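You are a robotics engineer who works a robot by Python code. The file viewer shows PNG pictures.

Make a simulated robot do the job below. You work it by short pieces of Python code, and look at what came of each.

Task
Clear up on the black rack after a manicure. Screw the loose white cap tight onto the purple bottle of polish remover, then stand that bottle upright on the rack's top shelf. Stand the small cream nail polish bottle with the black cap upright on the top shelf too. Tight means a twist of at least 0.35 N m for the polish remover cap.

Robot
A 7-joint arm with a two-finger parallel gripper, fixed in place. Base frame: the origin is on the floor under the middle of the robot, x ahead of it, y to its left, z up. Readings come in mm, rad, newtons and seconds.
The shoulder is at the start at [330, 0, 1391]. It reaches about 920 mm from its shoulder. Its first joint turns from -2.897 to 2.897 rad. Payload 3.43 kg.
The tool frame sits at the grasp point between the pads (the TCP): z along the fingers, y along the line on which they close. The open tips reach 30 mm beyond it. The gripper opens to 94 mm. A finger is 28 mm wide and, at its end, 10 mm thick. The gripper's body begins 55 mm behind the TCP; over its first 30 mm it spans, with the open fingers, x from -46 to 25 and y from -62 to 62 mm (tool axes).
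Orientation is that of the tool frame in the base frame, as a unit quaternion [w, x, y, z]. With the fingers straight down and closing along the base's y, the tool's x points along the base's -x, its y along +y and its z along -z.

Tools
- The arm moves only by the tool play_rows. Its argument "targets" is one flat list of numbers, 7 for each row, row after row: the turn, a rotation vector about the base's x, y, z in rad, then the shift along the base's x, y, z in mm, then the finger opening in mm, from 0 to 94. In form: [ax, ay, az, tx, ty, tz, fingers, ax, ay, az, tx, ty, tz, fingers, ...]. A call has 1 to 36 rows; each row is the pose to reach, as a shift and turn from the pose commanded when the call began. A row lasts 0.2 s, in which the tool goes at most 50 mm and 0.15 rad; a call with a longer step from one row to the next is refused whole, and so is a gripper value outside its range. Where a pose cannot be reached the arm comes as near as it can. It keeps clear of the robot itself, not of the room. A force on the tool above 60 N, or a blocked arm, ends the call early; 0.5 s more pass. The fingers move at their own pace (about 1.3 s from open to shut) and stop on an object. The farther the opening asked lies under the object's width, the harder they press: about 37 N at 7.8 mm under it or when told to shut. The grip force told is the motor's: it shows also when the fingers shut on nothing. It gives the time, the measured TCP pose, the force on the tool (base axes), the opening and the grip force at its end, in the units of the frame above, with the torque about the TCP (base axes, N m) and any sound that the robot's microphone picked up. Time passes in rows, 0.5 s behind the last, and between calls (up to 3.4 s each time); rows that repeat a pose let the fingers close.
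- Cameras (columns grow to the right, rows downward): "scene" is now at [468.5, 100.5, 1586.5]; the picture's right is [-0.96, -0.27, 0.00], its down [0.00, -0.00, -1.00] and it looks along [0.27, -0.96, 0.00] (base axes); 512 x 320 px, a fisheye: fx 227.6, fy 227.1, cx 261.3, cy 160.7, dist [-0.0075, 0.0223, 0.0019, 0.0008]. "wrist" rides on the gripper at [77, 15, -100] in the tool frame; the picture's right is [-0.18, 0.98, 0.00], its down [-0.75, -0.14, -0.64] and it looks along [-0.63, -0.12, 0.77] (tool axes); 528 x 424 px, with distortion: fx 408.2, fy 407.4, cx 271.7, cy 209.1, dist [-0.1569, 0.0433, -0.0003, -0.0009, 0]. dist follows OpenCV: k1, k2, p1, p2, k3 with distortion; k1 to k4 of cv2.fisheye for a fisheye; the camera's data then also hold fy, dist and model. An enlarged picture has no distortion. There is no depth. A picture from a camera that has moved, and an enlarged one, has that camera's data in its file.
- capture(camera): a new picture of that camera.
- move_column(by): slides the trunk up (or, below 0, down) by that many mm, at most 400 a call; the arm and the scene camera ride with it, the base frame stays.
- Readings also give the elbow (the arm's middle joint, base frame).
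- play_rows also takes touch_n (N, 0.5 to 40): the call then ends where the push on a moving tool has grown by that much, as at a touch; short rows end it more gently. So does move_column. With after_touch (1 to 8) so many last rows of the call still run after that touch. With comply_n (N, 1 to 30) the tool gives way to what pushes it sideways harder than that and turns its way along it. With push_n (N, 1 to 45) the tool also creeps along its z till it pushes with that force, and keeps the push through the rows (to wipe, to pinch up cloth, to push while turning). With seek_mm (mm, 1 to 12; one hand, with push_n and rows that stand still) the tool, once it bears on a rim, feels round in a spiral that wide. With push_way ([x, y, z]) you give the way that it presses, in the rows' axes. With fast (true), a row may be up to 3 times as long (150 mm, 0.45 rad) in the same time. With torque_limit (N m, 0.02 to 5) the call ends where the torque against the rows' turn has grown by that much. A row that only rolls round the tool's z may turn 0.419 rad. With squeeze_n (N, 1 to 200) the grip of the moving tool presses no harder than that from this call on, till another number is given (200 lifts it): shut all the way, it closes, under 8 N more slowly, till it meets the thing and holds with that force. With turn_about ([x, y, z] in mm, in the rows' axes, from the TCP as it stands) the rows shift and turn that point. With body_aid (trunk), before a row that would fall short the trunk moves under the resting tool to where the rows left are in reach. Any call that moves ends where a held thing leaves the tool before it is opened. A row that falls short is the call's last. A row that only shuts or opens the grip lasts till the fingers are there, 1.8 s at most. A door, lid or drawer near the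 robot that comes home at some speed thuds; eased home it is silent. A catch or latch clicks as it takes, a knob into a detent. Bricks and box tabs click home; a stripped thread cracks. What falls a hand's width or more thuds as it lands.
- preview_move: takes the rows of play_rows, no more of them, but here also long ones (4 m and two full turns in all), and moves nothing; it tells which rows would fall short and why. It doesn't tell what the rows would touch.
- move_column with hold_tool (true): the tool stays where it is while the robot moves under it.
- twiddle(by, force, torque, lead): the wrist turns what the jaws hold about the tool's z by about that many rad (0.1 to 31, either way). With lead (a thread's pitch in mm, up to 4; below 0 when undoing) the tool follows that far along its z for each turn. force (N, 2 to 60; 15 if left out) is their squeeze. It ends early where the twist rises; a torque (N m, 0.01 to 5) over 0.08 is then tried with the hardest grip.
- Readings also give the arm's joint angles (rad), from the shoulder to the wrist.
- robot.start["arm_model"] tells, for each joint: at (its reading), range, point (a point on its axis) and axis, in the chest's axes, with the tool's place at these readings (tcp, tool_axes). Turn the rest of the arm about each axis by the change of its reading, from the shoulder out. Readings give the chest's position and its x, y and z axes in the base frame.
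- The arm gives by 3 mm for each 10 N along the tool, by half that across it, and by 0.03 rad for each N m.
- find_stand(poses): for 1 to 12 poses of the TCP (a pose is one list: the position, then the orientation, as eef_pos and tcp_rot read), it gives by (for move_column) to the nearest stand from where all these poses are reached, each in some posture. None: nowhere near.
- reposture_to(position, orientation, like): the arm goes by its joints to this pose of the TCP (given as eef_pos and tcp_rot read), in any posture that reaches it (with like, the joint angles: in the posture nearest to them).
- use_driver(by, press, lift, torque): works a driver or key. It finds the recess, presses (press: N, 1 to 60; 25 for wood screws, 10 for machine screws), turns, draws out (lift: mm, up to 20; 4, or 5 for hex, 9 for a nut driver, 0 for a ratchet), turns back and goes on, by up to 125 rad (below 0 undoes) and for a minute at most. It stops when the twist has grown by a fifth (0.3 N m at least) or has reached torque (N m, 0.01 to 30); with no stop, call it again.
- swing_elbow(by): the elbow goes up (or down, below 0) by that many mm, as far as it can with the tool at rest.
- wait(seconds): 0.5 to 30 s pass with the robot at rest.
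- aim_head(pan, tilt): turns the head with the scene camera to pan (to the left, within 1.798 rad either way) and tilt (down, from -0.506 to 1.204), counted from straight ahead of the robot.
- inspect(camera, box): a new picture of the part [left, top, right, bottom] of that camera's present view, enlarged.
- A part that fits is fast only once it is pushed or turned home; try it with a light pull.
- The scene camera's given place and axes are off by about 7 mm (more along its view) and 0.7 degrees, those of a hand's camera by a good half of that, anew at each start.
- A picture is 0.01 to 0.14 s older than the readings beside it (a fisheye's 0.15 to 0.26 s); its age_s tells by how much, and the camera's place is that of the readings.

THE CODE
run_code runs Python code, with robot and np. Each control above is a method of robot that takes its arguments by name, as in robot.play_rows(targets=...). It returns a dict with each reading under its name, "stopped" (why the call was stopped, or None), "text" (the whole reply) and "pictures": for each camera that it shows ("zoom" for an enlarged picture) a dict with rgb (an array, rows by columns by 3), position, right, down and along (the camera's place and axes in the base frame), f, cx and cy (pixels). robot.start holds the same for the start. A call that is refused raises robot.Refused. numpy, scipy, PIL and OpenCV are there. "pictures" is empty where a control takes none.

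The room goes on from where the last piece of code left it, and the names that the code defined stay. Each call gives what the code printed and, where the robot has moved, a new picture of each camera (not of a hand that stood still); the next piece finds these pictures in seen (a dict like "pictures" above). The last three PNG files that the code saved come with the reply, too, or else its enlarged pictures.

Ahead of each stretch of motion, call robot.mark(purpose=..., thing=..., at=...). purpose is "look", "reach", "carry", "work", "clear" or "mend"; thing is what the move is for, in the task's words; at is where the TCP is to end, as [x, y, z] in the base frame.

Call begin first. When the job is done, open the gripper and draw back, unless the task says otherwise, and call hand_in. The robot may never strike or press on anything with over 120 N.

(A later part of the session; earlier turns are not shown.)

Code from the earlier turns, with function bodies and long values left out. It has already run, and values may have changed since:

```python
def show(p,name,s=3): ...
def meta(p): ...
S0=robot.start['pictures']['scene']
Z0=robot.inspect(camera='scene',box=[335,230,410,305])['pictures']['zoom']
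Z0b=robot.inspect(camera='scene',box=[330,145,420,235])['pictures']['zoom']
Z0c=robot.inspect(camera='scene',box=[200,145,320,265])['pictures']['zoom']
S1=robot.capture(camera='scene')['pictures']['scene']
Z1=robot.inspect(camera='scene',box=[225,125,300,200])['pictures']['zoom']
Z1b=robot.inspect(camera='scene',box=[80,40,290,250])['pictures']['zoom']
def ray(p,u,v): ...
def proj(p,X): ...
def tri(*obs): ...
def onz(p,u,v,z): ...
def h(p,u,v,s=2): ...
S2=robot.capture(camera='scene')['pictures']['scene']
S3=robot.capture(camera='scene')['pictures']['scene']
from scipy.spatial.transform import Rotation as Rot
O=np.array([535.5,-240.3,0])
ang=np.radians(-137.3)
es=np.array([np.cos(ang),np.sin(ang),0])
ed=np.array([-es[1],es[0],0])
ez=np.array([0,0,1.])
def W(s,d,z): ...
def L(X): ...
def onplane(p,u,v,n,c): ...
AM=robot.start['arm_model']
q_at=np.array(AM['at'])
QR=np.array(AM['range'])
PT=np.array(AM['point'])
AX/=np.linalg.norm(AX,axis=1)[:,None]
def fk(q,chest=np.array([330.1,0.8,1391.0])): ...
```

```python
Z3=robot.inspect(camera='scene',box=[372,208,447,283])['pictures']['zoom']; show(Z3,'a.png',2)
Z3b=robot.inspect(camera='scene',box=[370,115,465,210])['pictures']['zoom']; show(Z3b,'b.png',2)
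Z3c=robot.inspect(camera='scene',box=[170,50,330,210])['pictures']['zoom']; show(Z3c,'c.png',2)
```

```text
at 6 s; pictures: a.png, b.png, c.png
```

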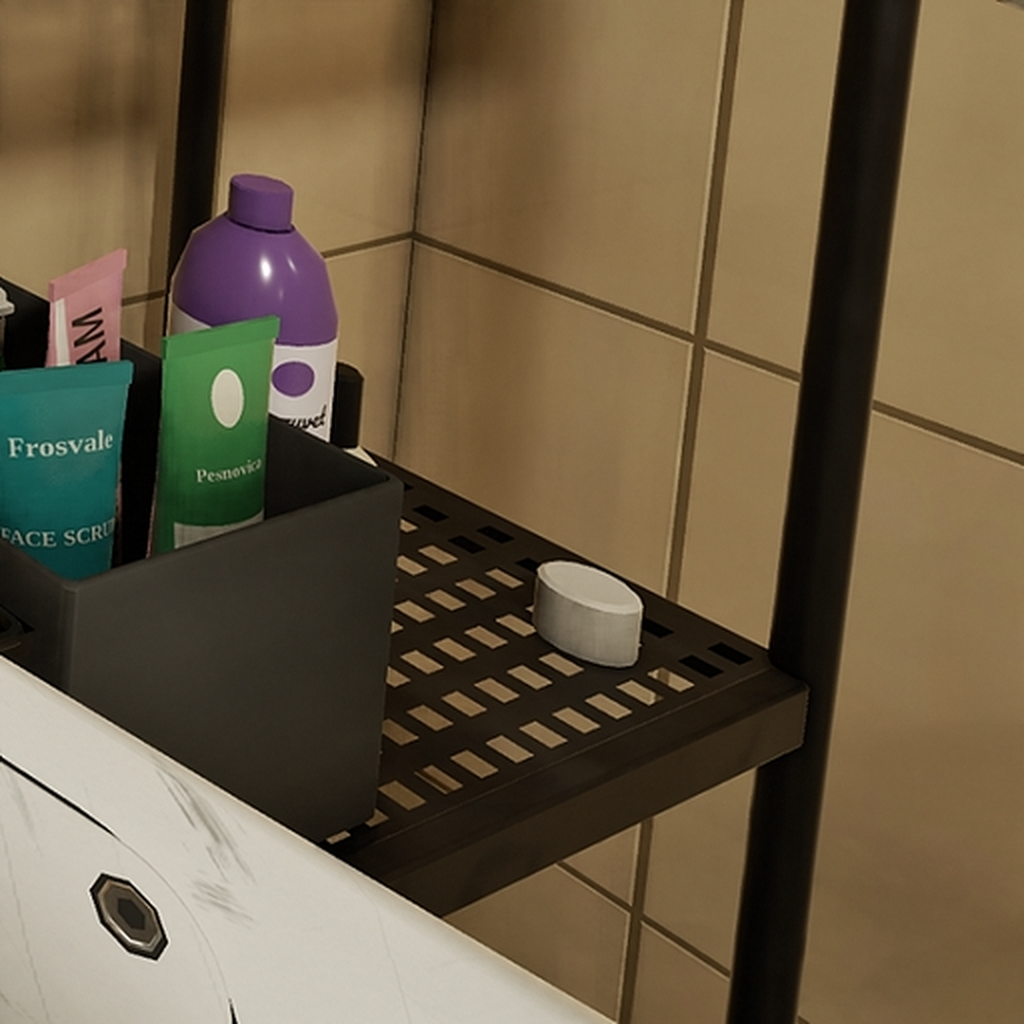

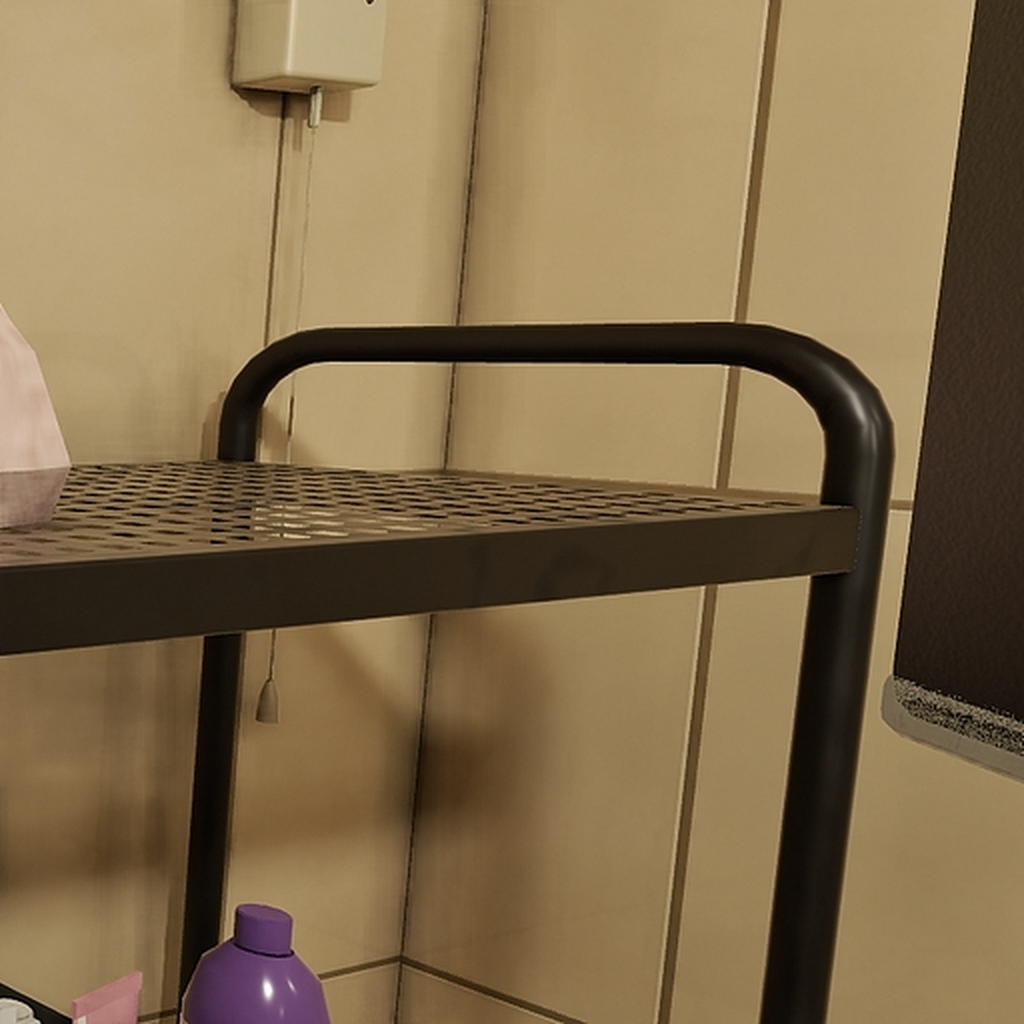

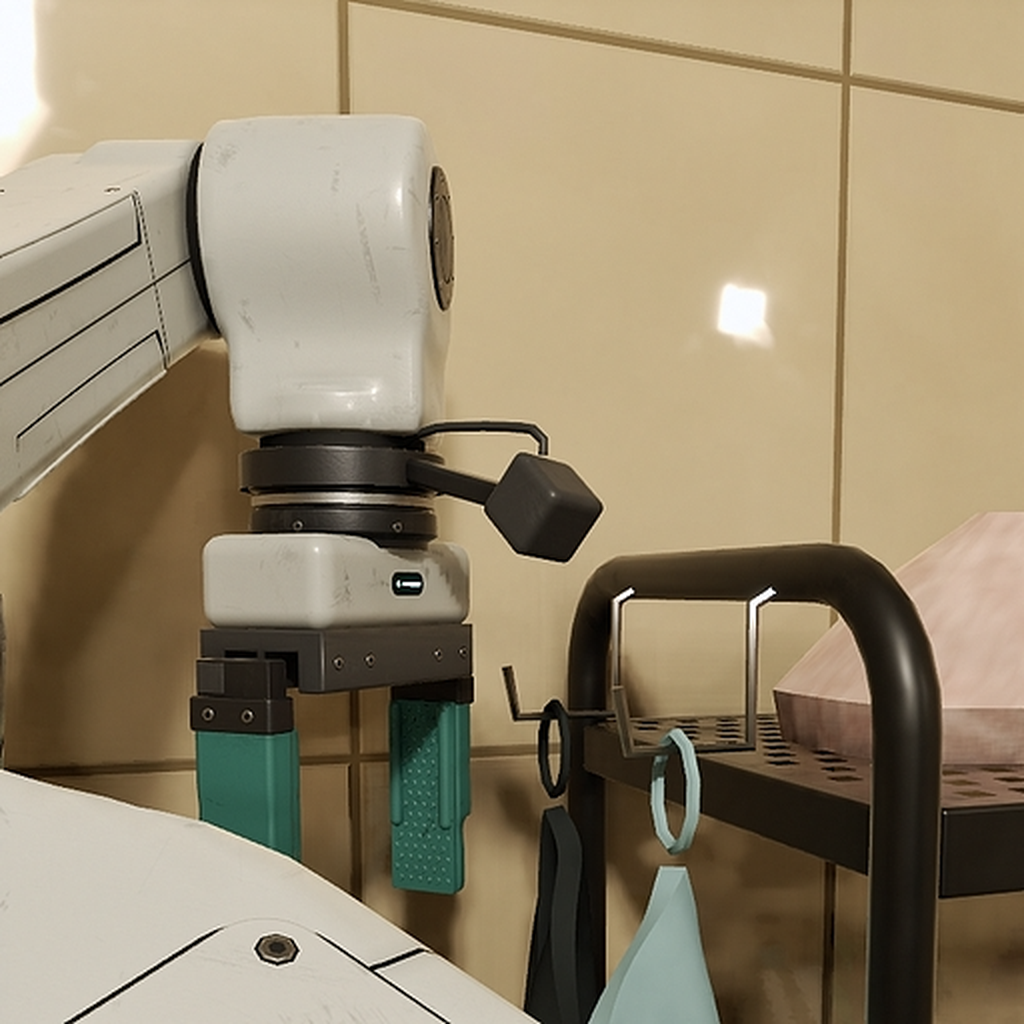

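```python
def T(n,*o):
    X,e=tri(*o); print(n,X,L(X),e); return X
T('neck top',h(Z0,278,176),h(Z1,354,220),h(Z3,262,185))
T('polish top',h(Z0,381,385),h(Z1,499,488),h(Z3,343,371))
T('cap top',h(Z0,649,624),h(Z1,780,696),h(Z3,590,587))
T('box far front',h(Z0,430,520),h(Z1,507,606),h(Z3,392,479))
T('box near front',h(Z0,93,699),h(Z1,48,888),h(Z3,72,588))
T('green tube',h(Z0,299,336),h(Z1,353,410),h(Z3,279,317))
T('pink tube',h(Z0,138,264),h(Z1,152,360),h(Z3,125,250))
T('wall corner',h(Z0,450,212),h(Z1,632,286),h(Z3,414,235))
T('bag corner',h(Z0b,72,435),h(Z1b,745,304),h(Z3b,70,466))
T('cord',h(Z0b,339,728),h(Z1b,883,450),h(Z3b,267,722))
T('near corner',h(Z0c,657,523),h(Z1b,465,371),h(Z3c,944,810))
T('hooktip',h(Z0c,71,318),h(Z1b,67,285),h(Z3c,507,668))
for n,o in dict(topfar=h(Z3b,857,508),topfarbot=h(Z3b,853,572),far2=h(Z3,807,688),far2bot=h(Z3,802,747),far2b=h(Z0,870,722),handle=h(Z3b,800,335)).items(): print(n,L(onplane(*o,ed,0)))
print('back post',L(onplane(*h(Z3b,238,460),es,500)))
p0=np.array(robot.start['eef_pos'])
print('tip corners',proj(Z3c,[p0+[14,-47,-30],p0+[-14,-47,-30]])*2, 'cam',proj(Z3c,robot.start['pictures']['wrist']['position'])*2)
```

```text
neck top [ 331.5 -600.9 1320.5] [ 394.5  126.7 1320.5] [0.2, 1.4, 1.5]
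polish top [ 283.5 -666.4 1220.2] [ 474.2  142.3 1220.2] [0.6, 2.2, 1.8]
cap top [ 218.7 -603.6 1181.6] [ 479.2   52.2 1181.6] [0.8, 2.6, 1.8]
box far front [ 315.4 -483.5 1270.9] [ 326.7   29.5 1270.9] [0.5, 1.8, 1.3]
box near front [ 417.8 -367.7 1279.1] [ 172.9   13.8 1279.1] [0.4, 1.7, 1.3]
green tube [ 346.  -497.9 1312.4] [ 314.    60.8 1312.4] [0.2, 1.7, 1.6]
pink tube [ 385.6 -535.5 1312. ] [ 310.4  115.3 1312. ] [0.2, 1.3, 1.2]
wall corner [ 171.4 -992.1 1161.9] [ 777.4  305.6 1161.9] [0.6, 2.9, 2.9]
bag corner [ 431.5 -442.3 1527. ] [ 213.4   77.9 1527. ] [0.5, 0.2, 0.5]
cord [ 283.1 -855.6 1345. ] [ 602.8  281.  1345. ] [0.2, 1.2, 1.4]
near corner [ 534.6 -236.4 1511.1] [  -2.    -3.5 1511.1] [0.2, 0.2, 0.1]
hooktip [ 699.5 -302.3 1539.7] [ -78.5  156.8 1539.7] [0.6, 1.3, 0.9]
topfar [ 491.3    0.  1511.1]
topfarbot [ 494.2    0.  1488. ]
far2 [ 502.2    0.  1176.3]
far2bot [ 504.1    0.  1153.3]
far2b [ 502.8    0.  1175.2]
handle [ 444.8    0.  1572.2]
back post [ 500.   233.8 1507.1]
tip corners [[374.643 865.31 ]
 [435.129 872.135]] cam [[507.833 531.261]]
at 6 s; pictures: none, as the robot has not moved
```

```python
from scipy.optimize import least_squares, minimize
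CH=np.array([330.1,0.8,1391.0])
def ori(psi,th):
    psi,th=np.radians([psi,th]); u=np.cos(psi)*ed+np.sin(psi)*es
    z=np.cos(th)*u-np.sin(th)*ez; x=np.sin(th)*u+np.cos(th)*ez
    return np.stack([x,np.cross(z,x),z],1)
def quat(R): q=Rot.from_matrix(R).as_quat(); return [float(q[3]),*map(float,q[:3])]
def Rq(q): return Rot.from_quat([q[1],q[2],q[3],q[0]]).as_matrix()
def rod(a,t):
    K=np.array([[0,-a[2],a[1]],[a[2],0,-a[0]],[-a[1],a[0],0]]); return np.eye(3)+np.sin(t)*K+(1-np.cos(t))*K@K
TC=np.array(AM['tcp']); TA=Rot.from_matrix(np.array(AM['tool_axes']).T).as_matrix()
def fk(q,chest=None):
    chest=CH if chest is None else chest
    R=np.eye(3); t=np.zeros(3); pts=[];axs=[]
    for i in range(7):
        pts.append(R@PT[i]+t+chest); axs.append(R@AX[i])
        Ri=rod(AX[i],q[i]-q_at[i]); t=t+R@(PT[i]-Ri@PT[i]); R=R@Ri
    return R@TC+t+chest, R@TA, np.array(pts), np.array(axs)
def ik(p,R,q0,n=40):
    q=np.array(q0,float)
    for _ in range(n):
        P,Rr,pts,axs=fk(q)
        e=np.r_[(p-P)/300,Rot.from_matrix(R@Rr.T).as_rotvec()]
        if np.abs(e).max()<1e-5: break
        J=np.r_[np.cross(axs,P-pts).T/300,axs.T]
        dq=J.T@np.linalg.solve(J@J.T+1e-4*np.eye(6),e); m=np.abs(dq).max()
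        q=np.clip(q+dq*min(1,.3/m),QR[:,0],QR[:,1])
    return q,np.abs(e).max()
def Lf(X): X=np.asarray(X,float)-O; return np.stack([X@es,X@ed,X@ez],-1)
def handpts(w=94):
    H=[]
    for sy in(-1,1):
        for z in(25,0,-25,-50):
            for x in(-9,9): H.append([x,sy*(w/2+6),z,6])
        for z in(-62,-85,-108):
            for x in(-39,-10,18):
                for y in (15,46): H.append([x,sy*y,z,8])
    H+=[[0,0,-135,42],[0,0,-170,46],[0,0,-205,48],[77,15,-100,24],[88,17,-112,24],[80,15,-138,8]]
    return np.array(H,float)
def spheres(q,w=94):
    P,R,pts,axs=fk(q); S=[]
    sh=pts[1]; el=pts[3]
    for t in (.3,.5,.7,.85): S.append([*(sh+(el-sh)*t),62])
    for t in(-25,25): S.append([*(el+axs[3]*t),62])
    f0=pts[4]; 
    for t,r_ in((-40,52),(0,48),(50,44),(100,42),(150,42),(190,42),(224,42)): S.append([*(f0+axs[4]*t),r_])
    H=handpts(w); return np.r_[np.array(S),np.c_[H[:,:3]@R.T+P,H[:,3]]]
def boxd(X,b):
    b=np.array(b,float); lo=b[::2];hi=b[1::2]; d=np.maximum(lo-X,X-hi)
    return np.linalg.norm(np.maximum(d,0),axis=1)+np.minimum(d.max(1),0)
ENV=dict(top=[0,502,0,234,1486,1511],sh2=[0,502,0,234,0,1174],p1=[-20,3,-3,20,0,1590],p2=[493,516,-3,20,0,1590],h1=[-20,3,0,234,1486,1590],h2=[493,516,0,234,1486,1590],
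 wall=[-2000,2000,255,400,0,3000],side=[740,900,-2000,400,0,3000],glass=[-410,-375,-310,300,0,2100],btowel=[-375,-320,-60,200,1000,1900],
 towels=[-110,0,0,220,1000,1545],bag=[10,240,30,200,1510,1600],box=[170,330,10,230,1174,1278],tubes=[180,317,40,200,1278,1314],left=[0,170,5,230,1174,1270],yellow=[70,160,10,90,1174,1365])
def clear(q,w=94,env=None):
    S=spheres(q,w); X=Lf(S[:,:3]); out={}
    for k,b in (env or ENV).items():
        d=boxd(X,b)-S[:,3]; out[k]=(round(d.min()),int(d.argmin()))
    return sorted(out.items(),key=lambda a:a[1][0])
q0=np.array(robot.start['joint angles']); print(clear(q0)[:4])
rng=np.random.default_rng(0); sols=[]
p=W(390,105,1335); R=ori(20,28)
for i in range(300):
    q,e=ik(p,R,rng.uniform(QR[:,0],QR[:,1]))
    if e<1e-4: sols.append(q)
sols=[q for q in sols if clear(q,50)[0][1][0]>-5]
sols.sort(key=lambda q:(np.sign(q[1]),np.sign(q[5]),q[0]))
for q in sols[::2]: print(q.round(2),L(fk(q)[2][3]),clear(q,50)[:3])
```

```text
[('towels', (-19, 18)), ('btowel', (-18, 6)), ('wall', (20, 34)), ('glass', (37, 6))]
[-0.91 -0.78  2.42  2.2   0.63 -1.55 -2.89] [ 261.4 -244.9 1148.5] [('top', (-3, 69)), ('tubes', (8, 22)), ('box', (44, 22))]
[-0.9  -0.79  2.41  2.2   0.63 -1.55 -2.88] [ 263.  -247.2 1149.6] [('top', (-3, 69)), ('tubes', (8, 22)), ('box', (44, 22))]
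[-0.74 -0.89  2.2   2.21  0.69 -1.43 -2.76] [ 289.  -286.6 1173.7] [('top', (-3, 69)), ('tubes', (8, 22)), ('box', (44, 22))]
[-0.71 -0.92  2.15  2.21  0.7  -1.4  -2.72] [ 295.4 -296.7 1181.7] [('top', (-3, 69)), ('tubes', (8, 22)), ('box', (44, 22))]
[-0.67 -0.95  2.1   2.21  0.71 -1.36 -2.68] [ 302.7 -308.3 1192. ] [('top', (-3, 69)), ('tubes', (8, 22)), ('box', (44, 22))]
[-0.53 -1.15  1.87  2.22  0.75 -1.16 -2.5 ] [ 330.8 -355.9 1250.7] [('top', (-3, 69)), ('tubes', (8, 22)), ('box', (44, 22))]
[-0.53 -1.15  1.87  2.22  0.75 -1.16 -2.5 ] [ 330.8 -355.9 1250.7] [('top', (-3, 69)), ('tubes', (8, 22)), ('box', (44, 22))]
[-0.53 -1.15  1.87  2.22  0.75 -1.16 -2.5 ] [ 330.8 -355.9 1250.7] [('top', (-3, 69)), ('tubes', (8, 22)), ('box', (44, 22))]
[-1.71 -0.75 -2.57  2.   -2.77  1.85 -0.6 ] [ 162.6 -101.  1142.4] [('top', (-3, 69)), ('tubes', (8, 22)), ('sh2', (19, 4))]
[-0.83 -0.87  2.56  1.92 -2.3   1.45 -0.01] [ 288.  -272.1 1174.8] [('top', (-3, 69)), ('tubes', (8, 22)), ('box', (44, 22))]
[-0.76 -0.91  2.47  1.92 -2.27  1.4   0.04] [ 298.5 -288.2 1187.3] [('top', (-3, 69)), ('tubes', (8, 22)), ('box', (44, 22))]
[-0.66 -1.01  2.31  1.91 -2.2   1.3   0.13] [ 316.1 -316.  1214.8] [('top', (-3, 69)), ('tubes', (8, 22)), ('box', (44, 22))]
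[-0.56 -1.15  2.13  1.9  -2.13  1.15  0.25] [ 334.8 -347.8 1258.7] [('top', (-3, 69)), ('tubes', (8, 22)), ('box', (44, 22))]
[-0.56 -1.15  2.13  1.9  -2.13  1.15  0.25] [ 334.8 -347.8 1258.7] [('top', (-3, 69)), ('tubes', (8, 22)), ('box', (44, 22))]
[ 1.58  0.71  0.04  2.16  0.38 -1.82  3.  ] [ 173.9 -122.  1133.5] [('top', (-3, 69)), ('tubes', (8, 22)), ('sh2', (34, 6))]
[ 2.11  0.74 -0.57  2.19  0.59 -1.62 -2.97] [ 243.5 -218.7 1138.3] [('top', (-3, 69)), ('tubes', (8, 22)), ('box', (44, 22))]
[ 2.12  0.74 -0.59  2.19  0.6  -1.61 -2.96] [ 245.8 -222.1 1139.4] [('top', (-3, 69)), ('tubes', (8, 22)), ('box', (44, 22))]
[ 2.34  0.84 -0.86  2.21  0.67 -1.48 -2.8 ] [ 279.2 -271.6 1163.3] [('top', (-3, 69)), ('tubes', (8, 22)), ('box', (44, 22))]
[ 2.42  0.9  -0.97  2.21  0.7  -1.41 -2.74] [ 292.6 -292.4 1178.2] [('top', (-3, 69)), ('tubes', (8, 22)), ('box', (44, 22))]
[ 2.68  2.1  -2.03  2.08 -0.01 -0.33 -1.06] [ 313.3 -375.2 1563.3] [('top', (-3, 69)), ('tubes', (8, 22)), ('box', (44, 22))]
[ 2.7   2.01 -1.96  2.12  0.2  -0.39 -1.33] [ 323.3 -386.7 1537.9] [('top', (-3, 69)), ('tubes', (8, 22)), ('box', (44, 22))]
[ 1.34  0.79  0.7   2.02 -2.83  1.87 -0.69] [ 146.8  -81.5 1149.7] [('top', (-3, 69)), ('sh2', (0, 4)), ('left', (6, 4))]
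[ 1.54  0.73  0.44  1.99 -2.7   1.81 -0.52] [ 178.4 -121.1 1137.5] [('top', (-3, 69)), ('tubes', (8, 22)), ('sh2', (38, 4))]
[ 1.6   0.72  0.36  1.98 -2.67  1.79 -0.48] [ 187.5 -132.7 1135.8] [('top', (-3, 69)), ('tubes', (8, 22)), ('box', (44, 22))]
[ 1.65  0.72  0.3   1.98 -2.64  1.78 -0.45] [ 194.  -141.3 1135. ] [('top', (-3, 69)), ('tubes', (8, 22)), ('box', (44, 22))]
[ 1.95  0.73 -0.09  1.95 -2.49  1.66 -0.26] [ 234.8 -195.9 1139.5] [('top', (-3, 69)), ('tubes', (8, 22)), ('box', (44, 22))]
[ 2.35  0.89 -0.63  1.92 -2.28  1.42  0.02] [ 293.9 -281.1 1181.6] [('top', (-3, 69)), ('tubes', (8, 22)), ('box', (44, 22))]
[ 2.47  1.   -0.81  1.91 -2.21  1.31  0.12] [ 314.5 -313.4 1211.9] [('top', (-3, 69)), ('tubes', (8, 22)), ('box', (44, 22))]
[ 2.58  1.15 -1.01  1.9  -2.13  1.15  0.25] [ 334.9 -348.1 1259.3] [('top', (-3, 69)), ('tubes', (8, 22)), ('box', (44, 22))]
[ 2.63  2.16 -1.82  1.9  -2.15  0.26  1.22] [ 300.6 -354.4 1590.5] [('top', (-3, 69)), ('tubes', (8, 22)), ('box', (44, 22))]
[ 2.66  2.1  -1.77  1.89 -2.07  0.3   1.07] [ 310.3 -364.1 1572.1] [('top', (-3, 69)), ('tubes', (8, 22)), ('box', (44, 22))]
[ 2.66  1.35 -1.2   1.89 -2.05  0.96  0.39] [ 349.4 -377.7 1324.6] [('top', (-3, 69)), ('tubes', (8, 22)), ('box', (44, 22))]
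[ 2.69  1.48 -1.31  1.89 -2.01  0.84  0.47] [ 352.7 -388.7 1367.1] [('top', (-3, 69)), ('tubes', (8, 22)), ('box', (44, 22))]
at 6 s; pictures: none, as the robot has not moved
```

```python
ENV['towels']=[-82,0,20,200,1000,1545]; ENV['towels2']=[-110,0,-10,220,1000,1420]; ENV['btowel']=[-375,-345,-60,200,1000,1900]
def selfd(S):
    X=S[:,:3]-[0,0,CH[2]-1391]; r_=S[:,3]; D=[]
    D.append(np.linalg.norm(X-[450,180,1590],axis=1)[4:]-105-r_[4:])
    D.append((boxd(X,[-100,410,-80,80,1500,1750])-r_)[3:])
    D.append((boxd(X,[260,400,-70,70,1320,1500])-r_)[7:])
    D.append(boxd(X,[-200,130,-130,130,0,1900])-r_)
    D.append((np.linalg.norm(S[13:,None,:3]-S[None,:5,:3],axis=2)-r_[13:,None]-55).min(1))
    return D
def alld(q,w=94):
    S=spheres(q,w); X=Lf(S[:,:3])
    return np.array([(boxd(X,b)-S[:,3]).min() for b in ENV.values()]+[d.min() for d in selfd(S)])
names=list(ENV)+['head','boom','shoulder','column','hand-arm']
pA=W(290,-110,1370); RA=ori(32,5)
qA,e=ik(pA,RA,[1.95,.6,-.1,2.1,-2.4,1.6,-.2]); print(qA,e,L(fk(qA)[2][3]),dict(zip(names,alld(qA).round())))
d0=alld(q0); print(dict(zip(names,d0.round())))
def path(vs,n=12):
    Q=[q0,*vs,qA]; return [a+(b-a)*t for a,b in zip(Q[:-1],Q[1:]) for t in np.linspace(0,1,n+1)[1:]]
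def res(x):
    vs=x.reshape(-1,7); Q=np.array([q0,*vs,qA]); out=[np.diff(Q,axis=0).ravel()*8]
    for q in path(vs):
        want=np.minimum(45,d0+np.linalg.norm(q-q0)*60)
        out.append(np.maximum(want-alld(q),0))
    return np.concatenate(out)
import time; t0=time.time(); best=[]
for k in range(8):
    x0=np.clip(q0+(qA-q0)*rng.uniform(.1,.8,7)+rng.normal(0,.2,7),QR[:,0]+.06,QR[:,1]-.06)
    s_=least_squares(res,x0,bounds=(QR[:,0]+.03,QR[:,1]-.05),max_nfev=40); best.append((s_.cost,s_.x))
    D=np.array([alld(q) for q in path(s_.x.reshape(-1,7),20)])
    print(round(s_.cost),s_.x.round(2),{n:round(v) for n,v in zip(names,D.min(0)) if v<40})
print(time.time()-t0)
```

```text
[ 2.267  0.361  0.145  2.566 -2.136  1.628 -0.145] 0.05918782521074945 [ 152.7 -300.7 1057.3] {'top': np.float64(128.0), 'sh2': np.float64(179.0), 'p1': np.float64(249.0), 'p2': np.float64(159.0), 'h1': np.float64(286.0), 'h2': np.float64(204.0), 'wall': np.float64(309.0), 'side': np.float64(362.0), 'glass': np.float64(350.0), 'btowel': np.float64(396.0), 'towels': np.float64(271.0), 'bag': np.float64(168.0), 'box': np.float64(94.0), 'tubes': np.float64(101.0), 'left': np.float64(145.0), 'yellow': np.float64(134.0), 'towels2': np.float64(242.0), 'head': np.float64(331.0), 'boom': np.float64(101.0), 'shoulder': np.float64(76.0), 'column': np.float64(3.0), 'hand-arm': np.float64(93.0)}
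{'top': np.float64(91.0), 'sh2': np.float64(298.0), 'p1': np.float64(77.0), 'p2': np.float64(560.0), 'h1': np.float64(43.0), 'h2': np.float64(556.0), 'wall': np.float64(20.0), 'side': np.float64(768.0), 'glass': np.float64(37.0), 'btowel': np.float64(7.0), 'towels': np.float64(6.0), 'bag': np.float64(72.0), 'box': np.float64(318.0), 'tubes': np.float64(308.0), 'left': np.float64(209.0), 'yellow': np.float64(216.0), 'towels2': np.float64(36.0), 'head': np.float64(97.0), 'boom': np.float64(147.0), 'shoulder': np.float64(303.0), 'column': np.float64(240.0), 'hand-arm': np.float64(192.0)}
56536 [ 0.34  0.45 -0.77  2.52 -0.75 -0.03 -1.38] {'top': -18, 'sh2': 32, 'p1': -16, 'h1': -23, 'wall': -9, 'glass': 19, 'btowel': -3, 'towels': -20, 'bag': 3, 'left': 24, 'yellow': 17, 'towels2': -18, 'head': 12, 'column': 3}
184021 [ 0.25  0.47  0.93  2.52 -1.45 -0.18 -1.16] {'top': -32, 'sh2': 24, 'p1': -39, 'h1': -46, 'wall': -6, 'glass': 31, 'btowel': 2, 'towels': -81, 'bag': -9, 'box': 20, 'tubes': -5, 'left': -18, 'yellow': -23, 'towels2': -95, 'column': 3}
144034 [ 2.15  1.25  0.41  1.54 -0.61 -1.87  1.12] {'top': -58, 'p1': -61, 'p2': -10, 'h1': -63, 'h2': -16, 'wall': -9, 'btowel': 34, 'towels': -91, 'bag': -87, 'box': 40, 'tubes': 19, 'yellow': -35, 'towels2': -43, 'column': -18}
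247615 [ 0.14  0.84  0.42  1.52 -2.54  0.17 -0.55] {'top': -36, 'sh2': -61, 'p1': -46, 'h1': -22, 'wall': -78, 'glass': 4, 'btowel': -2, 'towels': -81, 'bag': -32, 'box': -29, 'tubes': -37, 'left': -86, 'yellow': -78, 'towels2': -103, 'column': 3}
61173 [ 2.14  2.11 -1.05  1.43 -0.22 -0.76  0.71] {'top': 4, 'p1': -61, 'h1': -61, 'wall': 10, 'btowel': 40, 'towels': -40, 'bag': -38, 'column': -15}
168805 [ 1.5  -0.28  0.65  2.52 -1.44  0.69 -1.26] {'top': -50, 'sh2': -46, 'p1': -42, 'p2': 27, 'h1': -54, 'wall': -25, 'btowel': 19, 'towels': -92, 'bag': -53, 'box': -48, 'tubes': -53, 'left': -79, 'yellow': -68, 'towels2': -98, 'column': 3}
290673 [ 0.24  0.59  0.85  1.78 -2.13 -0.72 -1.32] {'top': -18, 'sh2': -52, 'p1': -42, 'h1': -23, 'wall': -24, 'glass': 32, 'btowel': 3, 'towels': -86, 'bag': -14, 'box': -40, 'tubes': -51, 'left': -87, 'yellow': -69, 'towels2': -94, 'column': 3}
121067 [ 2.21  1.5  -0.79  2.18 -1.58 -1.69 -0.84] {'top': -69, 'p1': -52, 'h1': -58, 'wall': 21, 'btowel': 37, 'towels': -84, 'bag': -80, 'yellow': 29, 'towels2': 1, 'boom': 35, 'column': -15}
22.076396942138672
at 6 s; pictures: none, as the robot has not moved
```

```python
T('boom corner low',h(S0,1220,665,3),h(S1,750,222,3),h(S3,1374,552,3))
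T('boom corner up',h(S0,1218,288,3),h(S3,1374,175,3))
for z in (1545,1550): print(onz(*h(S1,1210,225,3),1555),ray(*h(S1,1210,225,3)))
print(ray(*h(S1,860,450,3)),ray(*h(S3,1455,820,3)))
pA=W(370,-110,1370); RA=ori(15,5)
qA,e=ik(pA,RA,[1.95,.6,-.1,2.1,-2.4,1.6,-.2]); print(qA,e,L(fk(qA)[2][3]),{n:round(v) for n,v in zip(names,alld(qA)) if v<80})
print(robot.find_stand(poses=[[*map(float,pA),*quat(RA)]])['text'])
for k in [(W(460,20,1195),ori(10,15)),(W(390,105,1335),ori(-20,28)),(W(390,105,1335),ori(70,28)),(W(350,100,1670),ori(30,28))]:
    print(robot.find_stand(poses=[[*map(float,k[0]),*quat(k[1])]])['text'])
```

```text
boom corner low [ 403.7  -62.3 1543.1] [ -23.9 -220.2 1543.1] [0.5, 0.2, 0.5]
boom corner up [ 397.2  -77.9 1639.6] [  -8.5 -213.1 1639.6] [0.0, 0.0]
[ 189.2 -139.2 1555. ] (array([ 424.4,   96.4, 1545.9]), array([-0.706, -0.708,  0.027]))
[ 189.2 -139.2 1555. ] (array([ 424.4,   96.4, 1545.9]), array([-0.706, -0.708,  0.027]))
(array([ 424.4,   96.4, 1545.9]), array([-0.276, -0.898, -0.342])) (array([ 483.6,  103.4, 1574.2]), array([-0.539, -0.712, -0.449]))
[ 2.28   0.49   0.162  2.2   -1.854  1.613 -0.462] 2.8474986214633265e-07 [ 194.1 -298.6 1081.3] {'column': -18}
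by: 0.0
by: 0.0
by: 0.0
by: 0.0
by: 0.0
at 6 s; pictures: scene, wrist
```

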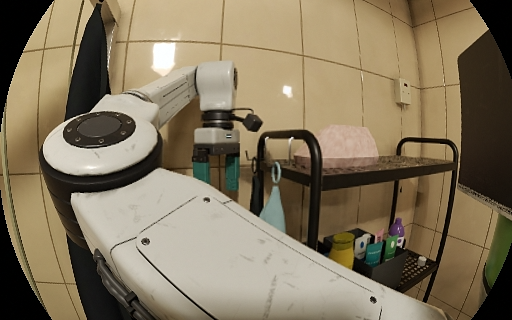

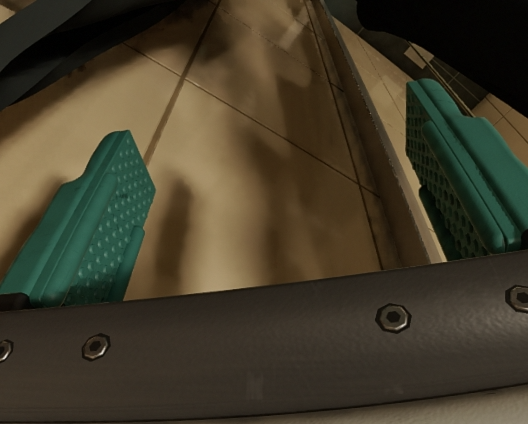

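```python
def selfd(S):
    X=S[:,:3]-[0,0,CH[2]-1391]; r_=S[:,3]; D=[]
    D.append(np.linalg.norm(X-[450,180,1590],axis=1)[4:]-105-r_[4:])
    D.append((boxd(X,[-100,405,-72,72,1535,1660])-r_)[3:])
    D.append((boxd(X,[265,395,-65,65,1325,1540])-r_)[7:])
    D.append(boxd(X,[-150,95,-95,95,0,1900])-r_)
    D.append((np.linalg.norm(S[13:,None,:3]-S[None,:5,:3],axis=2)-r_[13:,None]-55).min(1))
    return D
qA,e=ik(pA,RA,[1.8,.55,.6,2.2,-1.9,1.7,-.6]); print(qA,e,L(fk(qA)[2][3]),{n:round(v) for n,v in zip(names,alld(qA)) if v<80})
def seed(el,wr,zdir,qg):
    def f(q):
        P,R,pts,axs=fk(q); return np.r_[Lf(pts[3])-el,Lf(pts[5])-wr,(R[:,2]-zdir)*100,(q-qg)*5]
    return least_squares(f,np.clip(qg,QR[:,0]+.06,QR[:,1]-.06),bounds=(QR[:,0]+.05,QR[:,1]-.055)).x
def res(x,n=8):
    vs=x.reshape(-1,7); Q=np.array([q0,*vs,qA]); out=[np.diff(Q,axis=0).ravel()*10]
    for q in path(vs,n):
        want=np.minimum(45,d0+np.linalg.norm(q-q0)*50)
        out.append(np.maximum(want-alld(q),0))
    return np.concatenate(out)
def report(vs):
    Q=[q0,*vs,qA]
    for a,b in zip(Q[:-1],Q[1:]):
        qs=[a+(b-a)*t for t in np.linspace(0,1,25)]; P=np.array([fk(q)[0] for q in qs]); u=(P[-1]-P[0]);u/=np.linalg.norm(u)
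        D=np.array([alld(q) for q in qs[1:]]); F=fk(b)
        print('  ',b.round(2),'tcp',L(F[0]),'el',L(F[2][3]),'wr',L(F[2][5]),'dev',np.linalg.norm(np.cross(P-P[0],u),axis=1).max().round(),'sink',(min(P[0,2],P[-1,2])-P[:,2].min()).round(),{n:round(v) for n,v in zip(names,D.min(0)) if v<42})
t0=time.time(); cands=[]
for g1,g2 in [(([-260,-120,1450],[-20,-50,1680],ori(60,0)[:,2]),([-50,-150,1080],[150,-150,1330],ori(90,0)[:,2])),
              (([-270,-150,1500],[-50,-30,1720],-ez),([-170,-150,1130],[110,-130,1330],-ez)),
              (([-240,-110,1300],[-100,-80,1610],ez),([-120,-130,1150],[130,-130,1380],ori(90,-20)[:,2]))]:
    v1=seed(*g1,q0+(qA-q0)*.25); v2=seed(*g2,q0+(qA-q0)*.7)
    s_=least_squares(res,np.r_[v1,v2],bounds=(np.tile(QR[:,0]+.03,2),np.tile(QR[:,1]-.05,2)),max_nfev=50); cands.append(s_.x.reshape(-1,7))
    print(round(s_.cost)); report(cands[-1])
print(time.time()-t0)
```

```text
[ 1.901  0.552  0.62   2.207 -1.949  1.818 -0.541] 3.75558158793865e-09 [ 192.  -230.9 1091.4] {}
23775
   [ 0.16  2.11 -0.26  2.51  0.27 -0.86 -0.22] tcp [  -9.9 -488.3 1850.5] el [-205.   -86.5 1612.5] wr [  -5.1 -345.  1703.9] dev 326.0 sink 0.0 {'top': 32, 'p1': 28, 'h1': -11, 'wall': 4, 'btowel': 16, 'towels': -3, 'bag': 5, 'head': 17, 'boom': -34}
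   [-0.11 -0.2   2.45  2.52 -2.59  0.78 -2.69] tcp [ 404.1 -169.9 1381.2] el [  84.8 -359.4 1033.8] wr [ 232.5 -261.5 1316.5] dev 234.0 sink 8.0 {'top': -2, 'p1': -14, 'h1': 3, 'btowel': 16, 'towels': 8, 'bag': 35, 'left': 16, 'yellow': 9, 'towels2': -25, 'head': 33, 'boom': -35, 'column': 32}
   [ 1.9   0.55  0.62  2.21 -1.95  1.82 -0.54] tcp [ 370. -110. 1370.] el [ 192.  -230.9 1091.4] wr [ 317.1 -307.2 1387.9] dev 127.0 sink 124.0 {'column': 33}
25495
   [ 0.15  2.11 -0.34  2.48  0.21 -0.74 -1.78] tcp [ -17.9 -513.5 1840.8] el [-208.6  -90.5 1613.5] wr [ -22.6 -357.7 1707.6] dev 341.0 sink 0.0 {'p1': 39, 'h1': -5, 'wall': -6, 'btowel': 16, 'towels': 1, 'bag': -1, 'head': 3, 'boom': -31}
   [-0.01 -0.27  2.27  2.52 -2.57  0.15 -1.86] tcp [ 332.9 -186.1 1483.6] el [  97.8 -378.3 1040.4] wr [ 228.9 -249.  1318.5] dev 239.0 sink 29.0 {'top': -6, 'sh2': 40, 'p1': -18, 'h1': -6, 'btowel': 18, 'towels': 5, 'bag': 25, 'left': 16, 'yellow': 3, 'towels2': -27, 'head': 18, 'boom': -33, 'column': 24}
   [ 1.9   0.55  0.62  2.21 -1.95  1.82 -0.54] tcp [ 370. -110. 1370.] el [ 192.  -230.9 1091.4] wr [ 317.1 -307.2 1387.9] dev 73.0 sink 70.0 {'column': 30}
26250
   [ 0.35  1.34 -0.81  2.52 -0.36 -0.79 -1.72] tcp [-298.6 -284.2 1747.1] el [-204.9   -2.7 1333.5] wr [-203.5 -238.3 1571.4] dev 294.0 sink 0.0 {'top': 16, 'p1': 25, 'h1': -12, 'wall': 10, 'glass': 38, 'btowel': 13, 'towels': -27, 'bag': 1, 'towels2': 15, 'head': -30}
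   [-0.15  0.3   2.17  2.52 -2.64 -0.09  1.13] tcp [ 298.1 -152.6 1410.1] el [ -68.8 -241.6 1030.4] wr [ 155.6 -157.  1262.8] dev 178.0 sink 0.0 {'top': 19, 'p1': -18, 'h1': 11, 'towels': 5, 'bag': 33, 'left': 16, 'yellow': 12, 'towels2': -25, 'head': -15, 'boom': 40}
   [ 1.9   0.55  0.62  2.21 -1.95  1.82 -0.54] tcp [ 370. -110. 1370.] el [ 192.  -230.9 1091.4] wr [ 317.1 -307.2 1387.9] dev 48.0 sink 0.0 {}
21.58170461654663
at 6 s; pictures: none, as the robot has not moved
```

```python
G=[([-280,-110,1560],[-70,90,1740],(es-ez*.6)/1.166),([-275,-110,1545],[25,-100,1690],es),([-280,-65,1400],[20,-105,1540],es),([-200,-110,1142],[75,-105,1330],es),([0,-150,1060],[220,-170,1310],ori(60,0)[:,2])]
vs=[];qg=q0
for g in G:
    qg=seed(*g,qg); vs.append(qg)
report(vs)
def opt(vs,n=6,it=40):
    k=len(vs); s_=least_squares(res,np.clip(np.array(vs),QR[:,0]+.031,QR[:,1]-.051).ravel(),bounds=(np.tile(QR[:,0]+.03,k),np.tile(QR[:,1]-.05,k)),max_nfev=it,args=(n,)); print(round(s_.cost)); v=s_.x.reshape(-1,7); report(v); return v
v5=opt(vs)
v2a=opt([vs[1],vs[3]],12)
v3=opt([vs[0],vs[1],vs[3]],10)
```

```text
[-0.18  2.    1.15  1.57 -2.77 -1.22 -1.19] tcp [ 103.3   87.6 1632.3] el [-273.9 -110.9 1559.4] wr [ -72.2   87.9 1738.1] dev 31.0 sink 0.0 {'top': -7, 'p1': 37, 'h1': -17, 'wall': 21, 'glass': 37, 'btowel': 8, 'towels': -44, 'bag': -49, 'towels2': 41}
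   [-0.16  1.94  0.87  2.19 -2.72 -0.31 -1.19] tcp [ 229.4 -100.  1689.3] el [-278.2 -107.  1547.5] wr [  24.4 -100.  1689.8] dev 28.0 sink 0.0 {'p1': 31, 'h1': 28, 'glass': 32, 'btowel': 14, 'bag': -29}
   [-0.07  1.54  0.98  2.43 -1.92 -0.4  -1.19] tcp [ 220.8 -105.5 1538.1] el [-282.3  -59.7 1402.2] wr [  15.8 -104.2 1538.2] dev 6.0 sink 0.0 {'top': 4, 'p1': -10, 'h1': -7, 'glass': 19, 'btowel': -8, 'towels': 13, 'bag': 22, 'towels2': 26}
   [-0.04  0.83  1.49  2.49 -1.34 -0.62 -1.19] tcp [ 279.  -105.2 1329.5] el [-198.8 -110.2 1143. ] wr [  74.  -105.  1329.3] dev 39.0 sink 0.0 {'top': -23, 'p1': -30, 'h1': -19, 'glass': 22, 'btowel': -8, 'towels': -7, 'bag': 12, 'left': 8, 'yellow': -4, 'towels2': -37}
   [ 0.7   0.41  1.03  2.51 -0.19 -1.1  -1.19] tcp [ 398.4  -68.2 1310.5] el [  -0.6 -149.4 1058.3] wr [ 220.4 -170.  1310.5] dev 18.0 sink 0.0 {'sh2': 22, 'p1': 8, 'towels': 31, 'left': 13, 'yellow': 11, 'towels2': 1}
   [ 1.9   0.55  0.62  2.21 -1.95  1.82 -0.54] tcp [ 370. -110. 1370.] el [ 192.  -230.9 1091.4] wr [ 317.1 -307.2 1387.9] dev 93.0 sink 0.0 {}
13036
   [-0.17  2.1   0.72  1.21 -1.67 -1.83 -1.25] tcp [ -79.6  146.4 1701.6] el [-254.2 -128.6 1603.9] wr [-104.2   17.6 1859.1] dev 13.0 sink 0.0 {'h1': 36, 'wall': 20, 'glass': 38, 'btowel': 8, 'towels': -3}
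   [ 0.17  1.86  0.69  1.77 -1.52 -0.94 -1.3 ] tcp [ 221.7   86.5 1715.5] el [-205.9  -28.1 1526.6] wr [  53.1  -29.  1731.4] dev 51.0 sink 1.0 {'btowel': 35}
   [ 0.03  1.95  0.6   2.52 -1.03 -0.44 -1.36] tcp [ 275.8 -188.9 1599.4] el [-234.6  -66.9 1556.4] wr [  72.5 -189.9 1573.5] dev 34.0 sink 0.0 {'btowel': 41, 'boom': 19}
   [ 0.01 -0.24  1.77  2.52 -1.37  0.32 -1.08] tcp [ 200.5  -81.9 1467.8] el [  82.9 -356.1 1033. ] wr [ 180.4 -220.  1317.7] dev 38.0 sink 0.0 {'top': 1, 'p1': -13, 'h1': 5, 'btowel': 12, 'towels': 7, 'bag': 37, 'left': 17, 'yellow': 8, 'towels2': -27, 'boom': 36}
   [ 0.98  0.5   1.21  2.49 -1.56  1.02 -0.79] tcp [ 220.  -116.4 1511.1] el [  50.9 -135.3 1071.7] wr [ 203.6 -237.1 1346.2] dev 22.0 sink 17.0 {}
   [ 1.9   0.55  0.62  2.21 -1.95  1.82 -0.54] tcp [ 370. -110. 1370.] el [ 192.  -230.9 1091.4] wr [ 317.1 -307.2 1387.9] dev 35.0 sink 0.0 {}
46077
   [ 0.06  2.11  0.19  2.52 -0.69 -0.14 -0.69] tcp [ 237.4 -383.  1660.8] el [-214.4  -96.9 1614.7] wr [  69.4 -270.3 1627.4] dev 280.0 sink 0.0 {'top': 9, 'p1': 21, 'h1': -20, 'wall': 3, 'btowel': 15, 'towels': -12, 'bag': -21, 'boom': -31, 'column': 11}
   [-0.03 -0.07  1.98  2.52 -0.85  0.61 -0.55] tcp [ 196.5 -161.4 1479.3] el [  42.3 -318.8 1022.4] wr [ 211.1 -265.2 1303.2] dev 107.0 sink 8.0 {'top': 3, 'p1': -14, 'h1': 3, 'glass': 39, 'btowel': 9, 'towels': 8, 'bag': 36, 'left': 16, 'yellow': 8, 'towels2': -24, 'boom': -40, 'column': 36}
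   [ 1.9   0.55  0.62  2.21 -1.95  1.82 -0.54] tcp [ 370. -110. 1370.] el [ 192.  -230.9 1091.4] wr [ 317.1 -307.2 1387.9] dev 66.0 sink 0.0 {}
19194
   [-0.04  2.11  0.51  0.99 -1.66 -1.94 -1.25] tcp [ -73.4  120.8 1764.7] el [-230.2 -108.7 1611.1] wr [-145.9   -2.  1912. ] dev 22.0 sink 0.0 {'h1': 35, 'wall': 20, 'glass': 39, 'btowel': 9, 'towels': -2}
   [ 0.06  2.09  0.63  2.52 -1.05  0.09 -1.27] tcp [ 271.  -311.7 1574. ] el [-209.5  -79.9 1601.2] wr [  94.9 -206.9 1571.8] dev 208.0 sink 0.0 {'boom': 18}
   [-0.21 -0.29  2.19  2.52 -0.91  0.94 -0.95] tcp [ 123.1 -137.9 1463.2] el [ 113.6 -355.1 1042.4] wr [ 222.  -273.1 1345. ] dev 75.0 sink 3.0 {'top': 3, 'p1': -13, 'h1': 3, 'glass': 36, 'btowel': 6, 'towels': 8, 'bag': 38, 'left': 18, 'yellow': 10, 'towels2': -22, 'boom': 33, 'column': 32}
   [ 1.9   0.55  0.62  2.21 -1.95  1.82 -0.54] tcp [ 370. -110. 1370.] el [ 192.  -230.9 1091.4] wr [ 317.1 -307.2 1387.9] dev 84.0 sink 22.0 {'column': 42}
at 6 s; pictures: none, as the robot has not moved
```

```python
def seed2(q4,zdir,qg):
    def f(w):
        P,R,pts,axs=fk(np.r_[q4,w]); return np.r_[(R[:,2]-zdir)*100,(w-qg[4:])*3]
    return np.r_[q4,least_squares(f,qg[4:],bounds=(QR[4:,0],QR[4:,1])).x]
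vs=[v5[0],v5[1]]; qg=v5[1]
for q4 in ([-.05,1.6,.5,2.5],[-.2,1.0,.45,2.5],[0,.1,.3,2.5],[1.2,-.05,.4,2.5]):
    qg=seed2(q4,es,qg); vs.append(qg)
report(vs)
v6=opt(vs,6,60)
```

```text
[-0.17  2.1   0.72  1.21 -1.67 -1.83 -1.25] tcp [ -79.6  146.4 1701.6] el [-254.2 -128.6 1603.9] wr [-104.2   17.6 1859.1] dev 13.0 sink 0.0 {'h1': 36, 'wall': 20, 'glass': 38, 'btowel': 8, 'towels': -3}
   [ 0.17  1.86  0.69  1.77 -1.52 -0.94 -1.3 ] tcp [ 221.7   86.5 1715.5] el [-205.9  -28.1 1526.6] wr [  53.1  -29.  1731.4] dev 51.0 sink 1.0 {'btowel': 35}
   [-0.05  1.6   0.5   2.5  -1.91 -0.63 -1.3 ] tcp [ 179.5 -195.7 1593.7] el [-284.8  -66.  1435.1] wr [ -25.5 -195.9 1593.7] dev 16.0 sink 0.0 {'glass': 14, 'btowel': -10, 'bag': 33, 'boom': -30, 'shoulder': 13}
   [-0.2   1.    0.45  2.5  -2.29 -1.09 -1.3 ] tcp [  48.9 -159.5 1523.4] el [-286.4 -131.4 1219.3] wr [-156.1 -159.7 1523.3] dev 17.0 sink 0.0 {'glass': -3, 'btowel': -15, 'boom': -25, 'shoulder': -31}
   [ 0.    0.1   0.3   2.5  -2.05 -1.81 -1.3 ] tcp [  51.3 -136.9 1318.2] el [ -58.3 -259.2 1025.7] wr [-153.7 -136.9 1318.1] dev 28.0 sink 0.0 {'glass': 17, 'btowel': 31, 'towels2': 40, 'boom': 20, 'shoulder': 1, 'hand-arm': 11}
   [ 1.2  -0.05  0.4   2.5  -0.92 -1.12 -1.3 ] tcp [ 375.1 -189.6 1282.7] el [   7.  -307.1 1019. ] wr [ 170.1 -189.3 1282.7] dev 63.0 sink 0.0 {'p1': 2, 'towels': 25, 'left': 11, 'yellow': 29, 'towels2': -5, 'shoulder': -6, 'hand-arm': 14}
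   [ 1.9   0.55  0.62  2.21 -1.95  1.82 -0.54] tcp [ 370. -110. 1370.] el [ 192.  -230.9 1091.4] wr [ 317.1 -307.2 1387.9] dev 132.0 sink 0.0 {}
1005
   [-0.16  2.11  0.87  1.09 -1.71 -1.96 -1.23] tcp [-120.6  155.3 1660.7] el [-249.9 -123.4 1604. ] wr [-129.6   66.9 1845.5] dev 7.0 sink 0.0 {'wall': 20, 'glass': 38, 'btowel': 8, 'towels': 6}
   [ 0.15  2.04  0.54  1.7  -1.7  -1.35 -0.96] tcp [ 193.7   15.9 1735. ] el [-195.2  -56.8 1586.4] wr [  44.7 -104.3 1808.3] dev 51.0 sink 0.0 {'wall': 40, 'btowel': 31}
   [ 0.18  1.4   0.28  2.25 -1.97 -1.18 -0.75] tcp [ 119.5 -116.5 1621.3] el [-227.4  -13.5 1362.6] wr [ -84.5 -130.6 1636.8] dev 5.0 sink 0.0 {'btowel': 35, 'towels2': 36}
   [-0.02  0.14 -0.22  2.41 -2.4  -1.26 -0.59] tcp [-131.8 -155.1 1439. ] el [ -82.4 -265.3 1028.7] wr [-267.3 -225.3 1302.1] dev 49.0 sink 0.0 {'p1': 37, 'h1': 40, 'btowel': 32, 'towels2': 37, 'boom': 38}
   [ 0.51 -0.39  0.06  2.41 -2.25 -1.26 -0.36] tcp [  49.9 -106.9 1330.4] el [  22.4 -416.1 1033.6] wr [ -93.3 -147.  1189.3] dev 29.0 sink 0.0 {}
   [ 1.29 -0.16  0.51  2.5  -1.87  0.   -0.41] tcp [ 258.2 -103.2 1412.8] el [  -8.6 -349.5 1019.9] wr [ 146.  -195.4 1268. ] dev 41.0 sink 0.0 {'towels2': 42}
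   [ 1.9   0.55  0.62  2.21 -1.95  1.82 -0.54] tcp [ 370. -110. 1370.] el [ 192.  -230.9 1091.4] wr [ 317.1 -307.2 1387.9] dev 55.0 sink 0.0 {}
at 6 s; pictures: none, as the robot has not moved
```

```python
va=opt([v6[0],(v6[1]+v6[2])/2,v6[3],(v6[4]+v6[5])/2],9,60)
vb=opt([v6[0]*.6+v6[1]*.4,v6[2],(v6[3]+v6[4])/2],12,60)
vc=opt([v6[0],v6[1],v6[3]*.3+v6[4]*.7],12,60)
vd=opt([v6[1],v6[3],v6[5]],12,60)
```

```text
1376
   [-0.12  2.11  0.81  1.02 -1.74 -1.98 -1.23] tcp [-109.   151.5 1681.2] el [-242.7 -116.2 1605.3] wr [-139.3   62.1 1863.2] dev 10.0 sink 0.0 {'wall': 20, 'glass': 38, 'btowel': 8, 'towels': 3}
   [ 0.22  1.78  0.37  2.01 -2.32 -1.01 -0.45] tcp [ 162.6 -194.3 1721.5] el [-205.1  -17.  1501.1] wr [ -34.6 -148.7 1753.8] dev 110.0 sink 0.0 {'btowel': 33, 'bag': 41}
   [-0.07 -0.44 -0.11  2.46 -2.58 -1.39 -0.1 ] tcp [ -97.8 -200.6 1347. ] el [  81.7 -397.3 1039.6] wr [-194.2 -275.6 1182.4] dev 135.0 sink 0.0 {'p1': 42, 'btowel': 30, 'towels2': 31, 'boom': 41}
   [ 1.12 -0.45  0.37  2.46 -2.17 -0.52 -0.17] tcp [ 210.4 -107.  1340.6] el [ -37.  -445.1 1042.1] wr [  81.6 -177.5 1197.5] dev 79.0 sink 0.0 {'towels2': 39}
   [ 1.9   0.55  0.62  2.21 -1.95  1.82 -0.54] tcp [ 370. -110. 1370.] el [ 192.  -230.9 1091.4] wr [ 317.1 -307.2 1387.9] dev 84.0 sink 0.0 {}
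9278
   [-0.03  2.11  0.63  0.88 -1.75 -1.98 -1.01] tcp [ -84.4  141.  1736.7] el [-225.6 -101.8 1609. ] wr [-160.8   42.  1899.1] dev 17.0 sink 0.0 {'h1': 36, 'wall': 20, 'glass': 39, 'btowel': 9, 'towels': -1}
   [ 0.28  1.68 -0.29  2.04 -2.83 -0.56  0.05] tcp [-157.8 -377.4 1817.7] el [-209.7   -9.5 1466.9] wr [-251.9 -222.  1722.7] dev 189.0 sink 0.0 {'btowel': 39, 'towels2': 29, 'head': 35, 'boom': 38}
   [-0.32 -0.55  0.86  2.52 -2.05 -1.97 -0.11] tcp [ 137.3 -206.  1322.1] el [ 156.8 -361.6 1062. ] wr [ -35.5 -149.2 1227.6] dev 189.0 sink 4.0 {'p1': 37, 'btowel': 26, 'towels2': 6, 'head': 33, 'boom': 37, 'shoulder': 31, 'column': 8, 'hand-arm': 35}
   [ 1.9   0.55  0.62  2.21 -1.95  1.82 -0.54] tcp [ 370. -110. 1370.] el [ 192.  -230.9 1091.4] wr [ 317.1 -307.2 1387.9] dev 161.0 sink 0.0 {'top': 10, 'bag': 38, 'box': 35, 'left': 36, 'yellow': 11, 'column': 14, 'hand-arm': 40}
8862
   [-0.16  2.11  1.02  1.05 -1.8  -1.98 -1.14] tcp [-134.5  165.3 1622.4] el [-250.  -119.3 1600. ] wr [-141.4  104.  1817.9] dev 5.0 sink 0.0 {'wall': 20, 'glass': 38, 'btowel': 8, 'towels': 9}
   [ 0.3   1.74 -0.33  2.04 -2.83 -0.43  0.58] tcp [-177.3 -401.9 1831.4] el [-203.6  -11.5 1487.9] wr [-250.6 -240.9 1727.8] dev 280.0 sink 0.0 {'h1': 42, 'wall': 37, 'btowel': 28, 'towels': 41, 'towels2': 34, 'head': 34}
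   [-0.3  -0.54  0.86  2.52 -2.06 -1.98 -0.06] tcp [ 138.5 -209.9 1320.4] el [ 153.  -364.6 1060.5] wr [ -33.8 -148.6 1227.8] dev 199.0 sink 3.0 {'top': 39, 'p1': 33, 'h1': 37, 'btowel': 28, 'towels2': 4, 'head': 32, 'boom': 30, 'shoulder': 31, 'column': 8, 'hand-arm': 39}
   [ 1.9   0.55  0.62  2.21 -1.95  1.82 -0.54] tcp [ 370. -110. 1370.] el [ 192.  -230.9 1091.4] wr [ 317.1 -307.2 1387.9] dev 159.0 sink 0.0 {'top': 9, 'bag': 37, 'box': 37, 'left': 38, 'yellow': 14, 'column': 15}
5166
   [ 0.22  2.11  0.03  1.12 -1.27 -1.88 -1.55] tcp [ -15.8   60.7 1879.6] el [-182.1  -71.1 1614.7] wr [-129.1  -99.3 1939.7] dev 60.0 sink 0.0 {'h1': 7, 'wall': 19, 'btowel': 12, 'towels': -1, 'bag': 31}
   [ 0.09  0.21  0.1   2.52 -2.73 -0.41 -1.36] tcp [-188.5 -117.8 1534.8] el [ -85.7 -229.8 1036.2] wr [-214.2 -145.3 1333.3] dev 74.0 sink 0.0 {'btowel': 26, 'towels': 42, 'towels2': 31}
   [ 0.98 -0.7   0.03  2.51 -1.57 -1.24 -0.03] tcp [ 212.6 -188.  1208.6] el [ -43.7 -524.4 1083.2] wr [  10.5 -216.6 1189.4] dev 96.0 sink 0.0 {'p1': 35, 'towels2': 28, 'shoulder': 16}
   [ 1.9   0.55  0.62  2.21 -1.95  1.82 -0.54] tcp [ 370. -110. 1370.] el [ 192.  -230.9 1091.4] wr [ 317.1 -307.2 1387.9] dev 127.0 sink 0.0 {}
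at 6 s; pictures: none, as the robot has not moved
```

```python
for x in (190,160,130,100):
    print(x,robot.find_stand(poses=[[x,0,820,0,1,0,0]])['text'])
ENV['towels']=[-88,0,20,200,1000,1552]
d0=alld(q0)
def res(x,n=8):
    vs=x.reshape(-1,7); Q=np.array([q0,*vs,qA]); out=[np.diff(Q,axis=0).ravel()*10]
    wt=np.ones(len(names)); wt[names.index('towels')]=4; wt[names.index('wall')]=.5
    for q in path(vs,n):
        want=np.minimum(45,d0+np.linalg.norm(q-q0)*50); want[names.index('column')]=60
        out.append(wt*np.maximum(want-alld(q),0))
    return np.concatenate(out)
pA=W(380,-100,1370); RA=ori(12,5)
qA,e=ik(pA,RA,[1.8,.55,.7,2.2,-1.9,1.7,-.6]); print(qA,e,L(fk(qA)[2][3]))
va2=opt(va,10,60)
print([round(alld(q0+(va2[0]-q0)*t)[names.index('towels')]) for t in np.linspace(0,1,11)])
```

```text
190 by: 0.0
160 by: 0.0
130 by: 0.0
100 by: 0.0
[ 1.861  0.589  0.65   2.14  -1.952  1.845 -0.59 ] 6.033592574870417e-09 [ 197.8 -218.3 1099.4]
1464
   [-0.15  2.11  0.9   1.07 -1.67 -1.98 -1.19] tcp [-137.   163.7 1649.8] el [-249.7 -122.1 1603. ] wr [-134.3   80.3 1837.1] dev 7.0 sink 0.0 {'wall': 20, 'glass': 38, 'btowel': 8, 'towels': 0}
   [ 0.2   1.85  0.27  1.91 -2.33 -1.13 -0.22] tcp [ 137.8 -202.5 1754.8] el [-207.3  -30.  1528.6] wr [ -60.7 -168.1 1792.7] dev 121.0 sink 0.0 {'h1': 41, 'wall': 35, 'btowel': 29, 'bag': 40}
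   [-0.   -0.35  0.09  2.45 -2.74 -1.39 -0.07] tcp [ -90.7 -202.  1364.4] el [  57.  -375.8 1029.7] wr [-186.6 -205.5 1183.3] dev 127.0 sink 0.0 {'p1': 40, 'btowel': 27, 'towels2': 34, 'boom': 41}
   [ 1.14 -0.42  0.45  2.41 -2.22 -0.59 -0.14] tcp [ 239.3 -128.6 1339. ] el [ -33.6 -435.4 1038.5] wr [ 109.6 -176.  1187.5] dev 81.0 sink 0.0 {}
   [ 1.86  0.59  0.65  2.14 -1.95  1.84 -0.59] tcp [ 380. -100. 1370.] el [ 197.8 -218.3 1099.4] wr [ 337.5 -299.7 1387.9] dev 71.0 sink 0.0 {}
[-1, 4, 4, 6, 7, 9, 17, 32, 49, 66, 84]
at 6 s; pictures: scene, wrist
```

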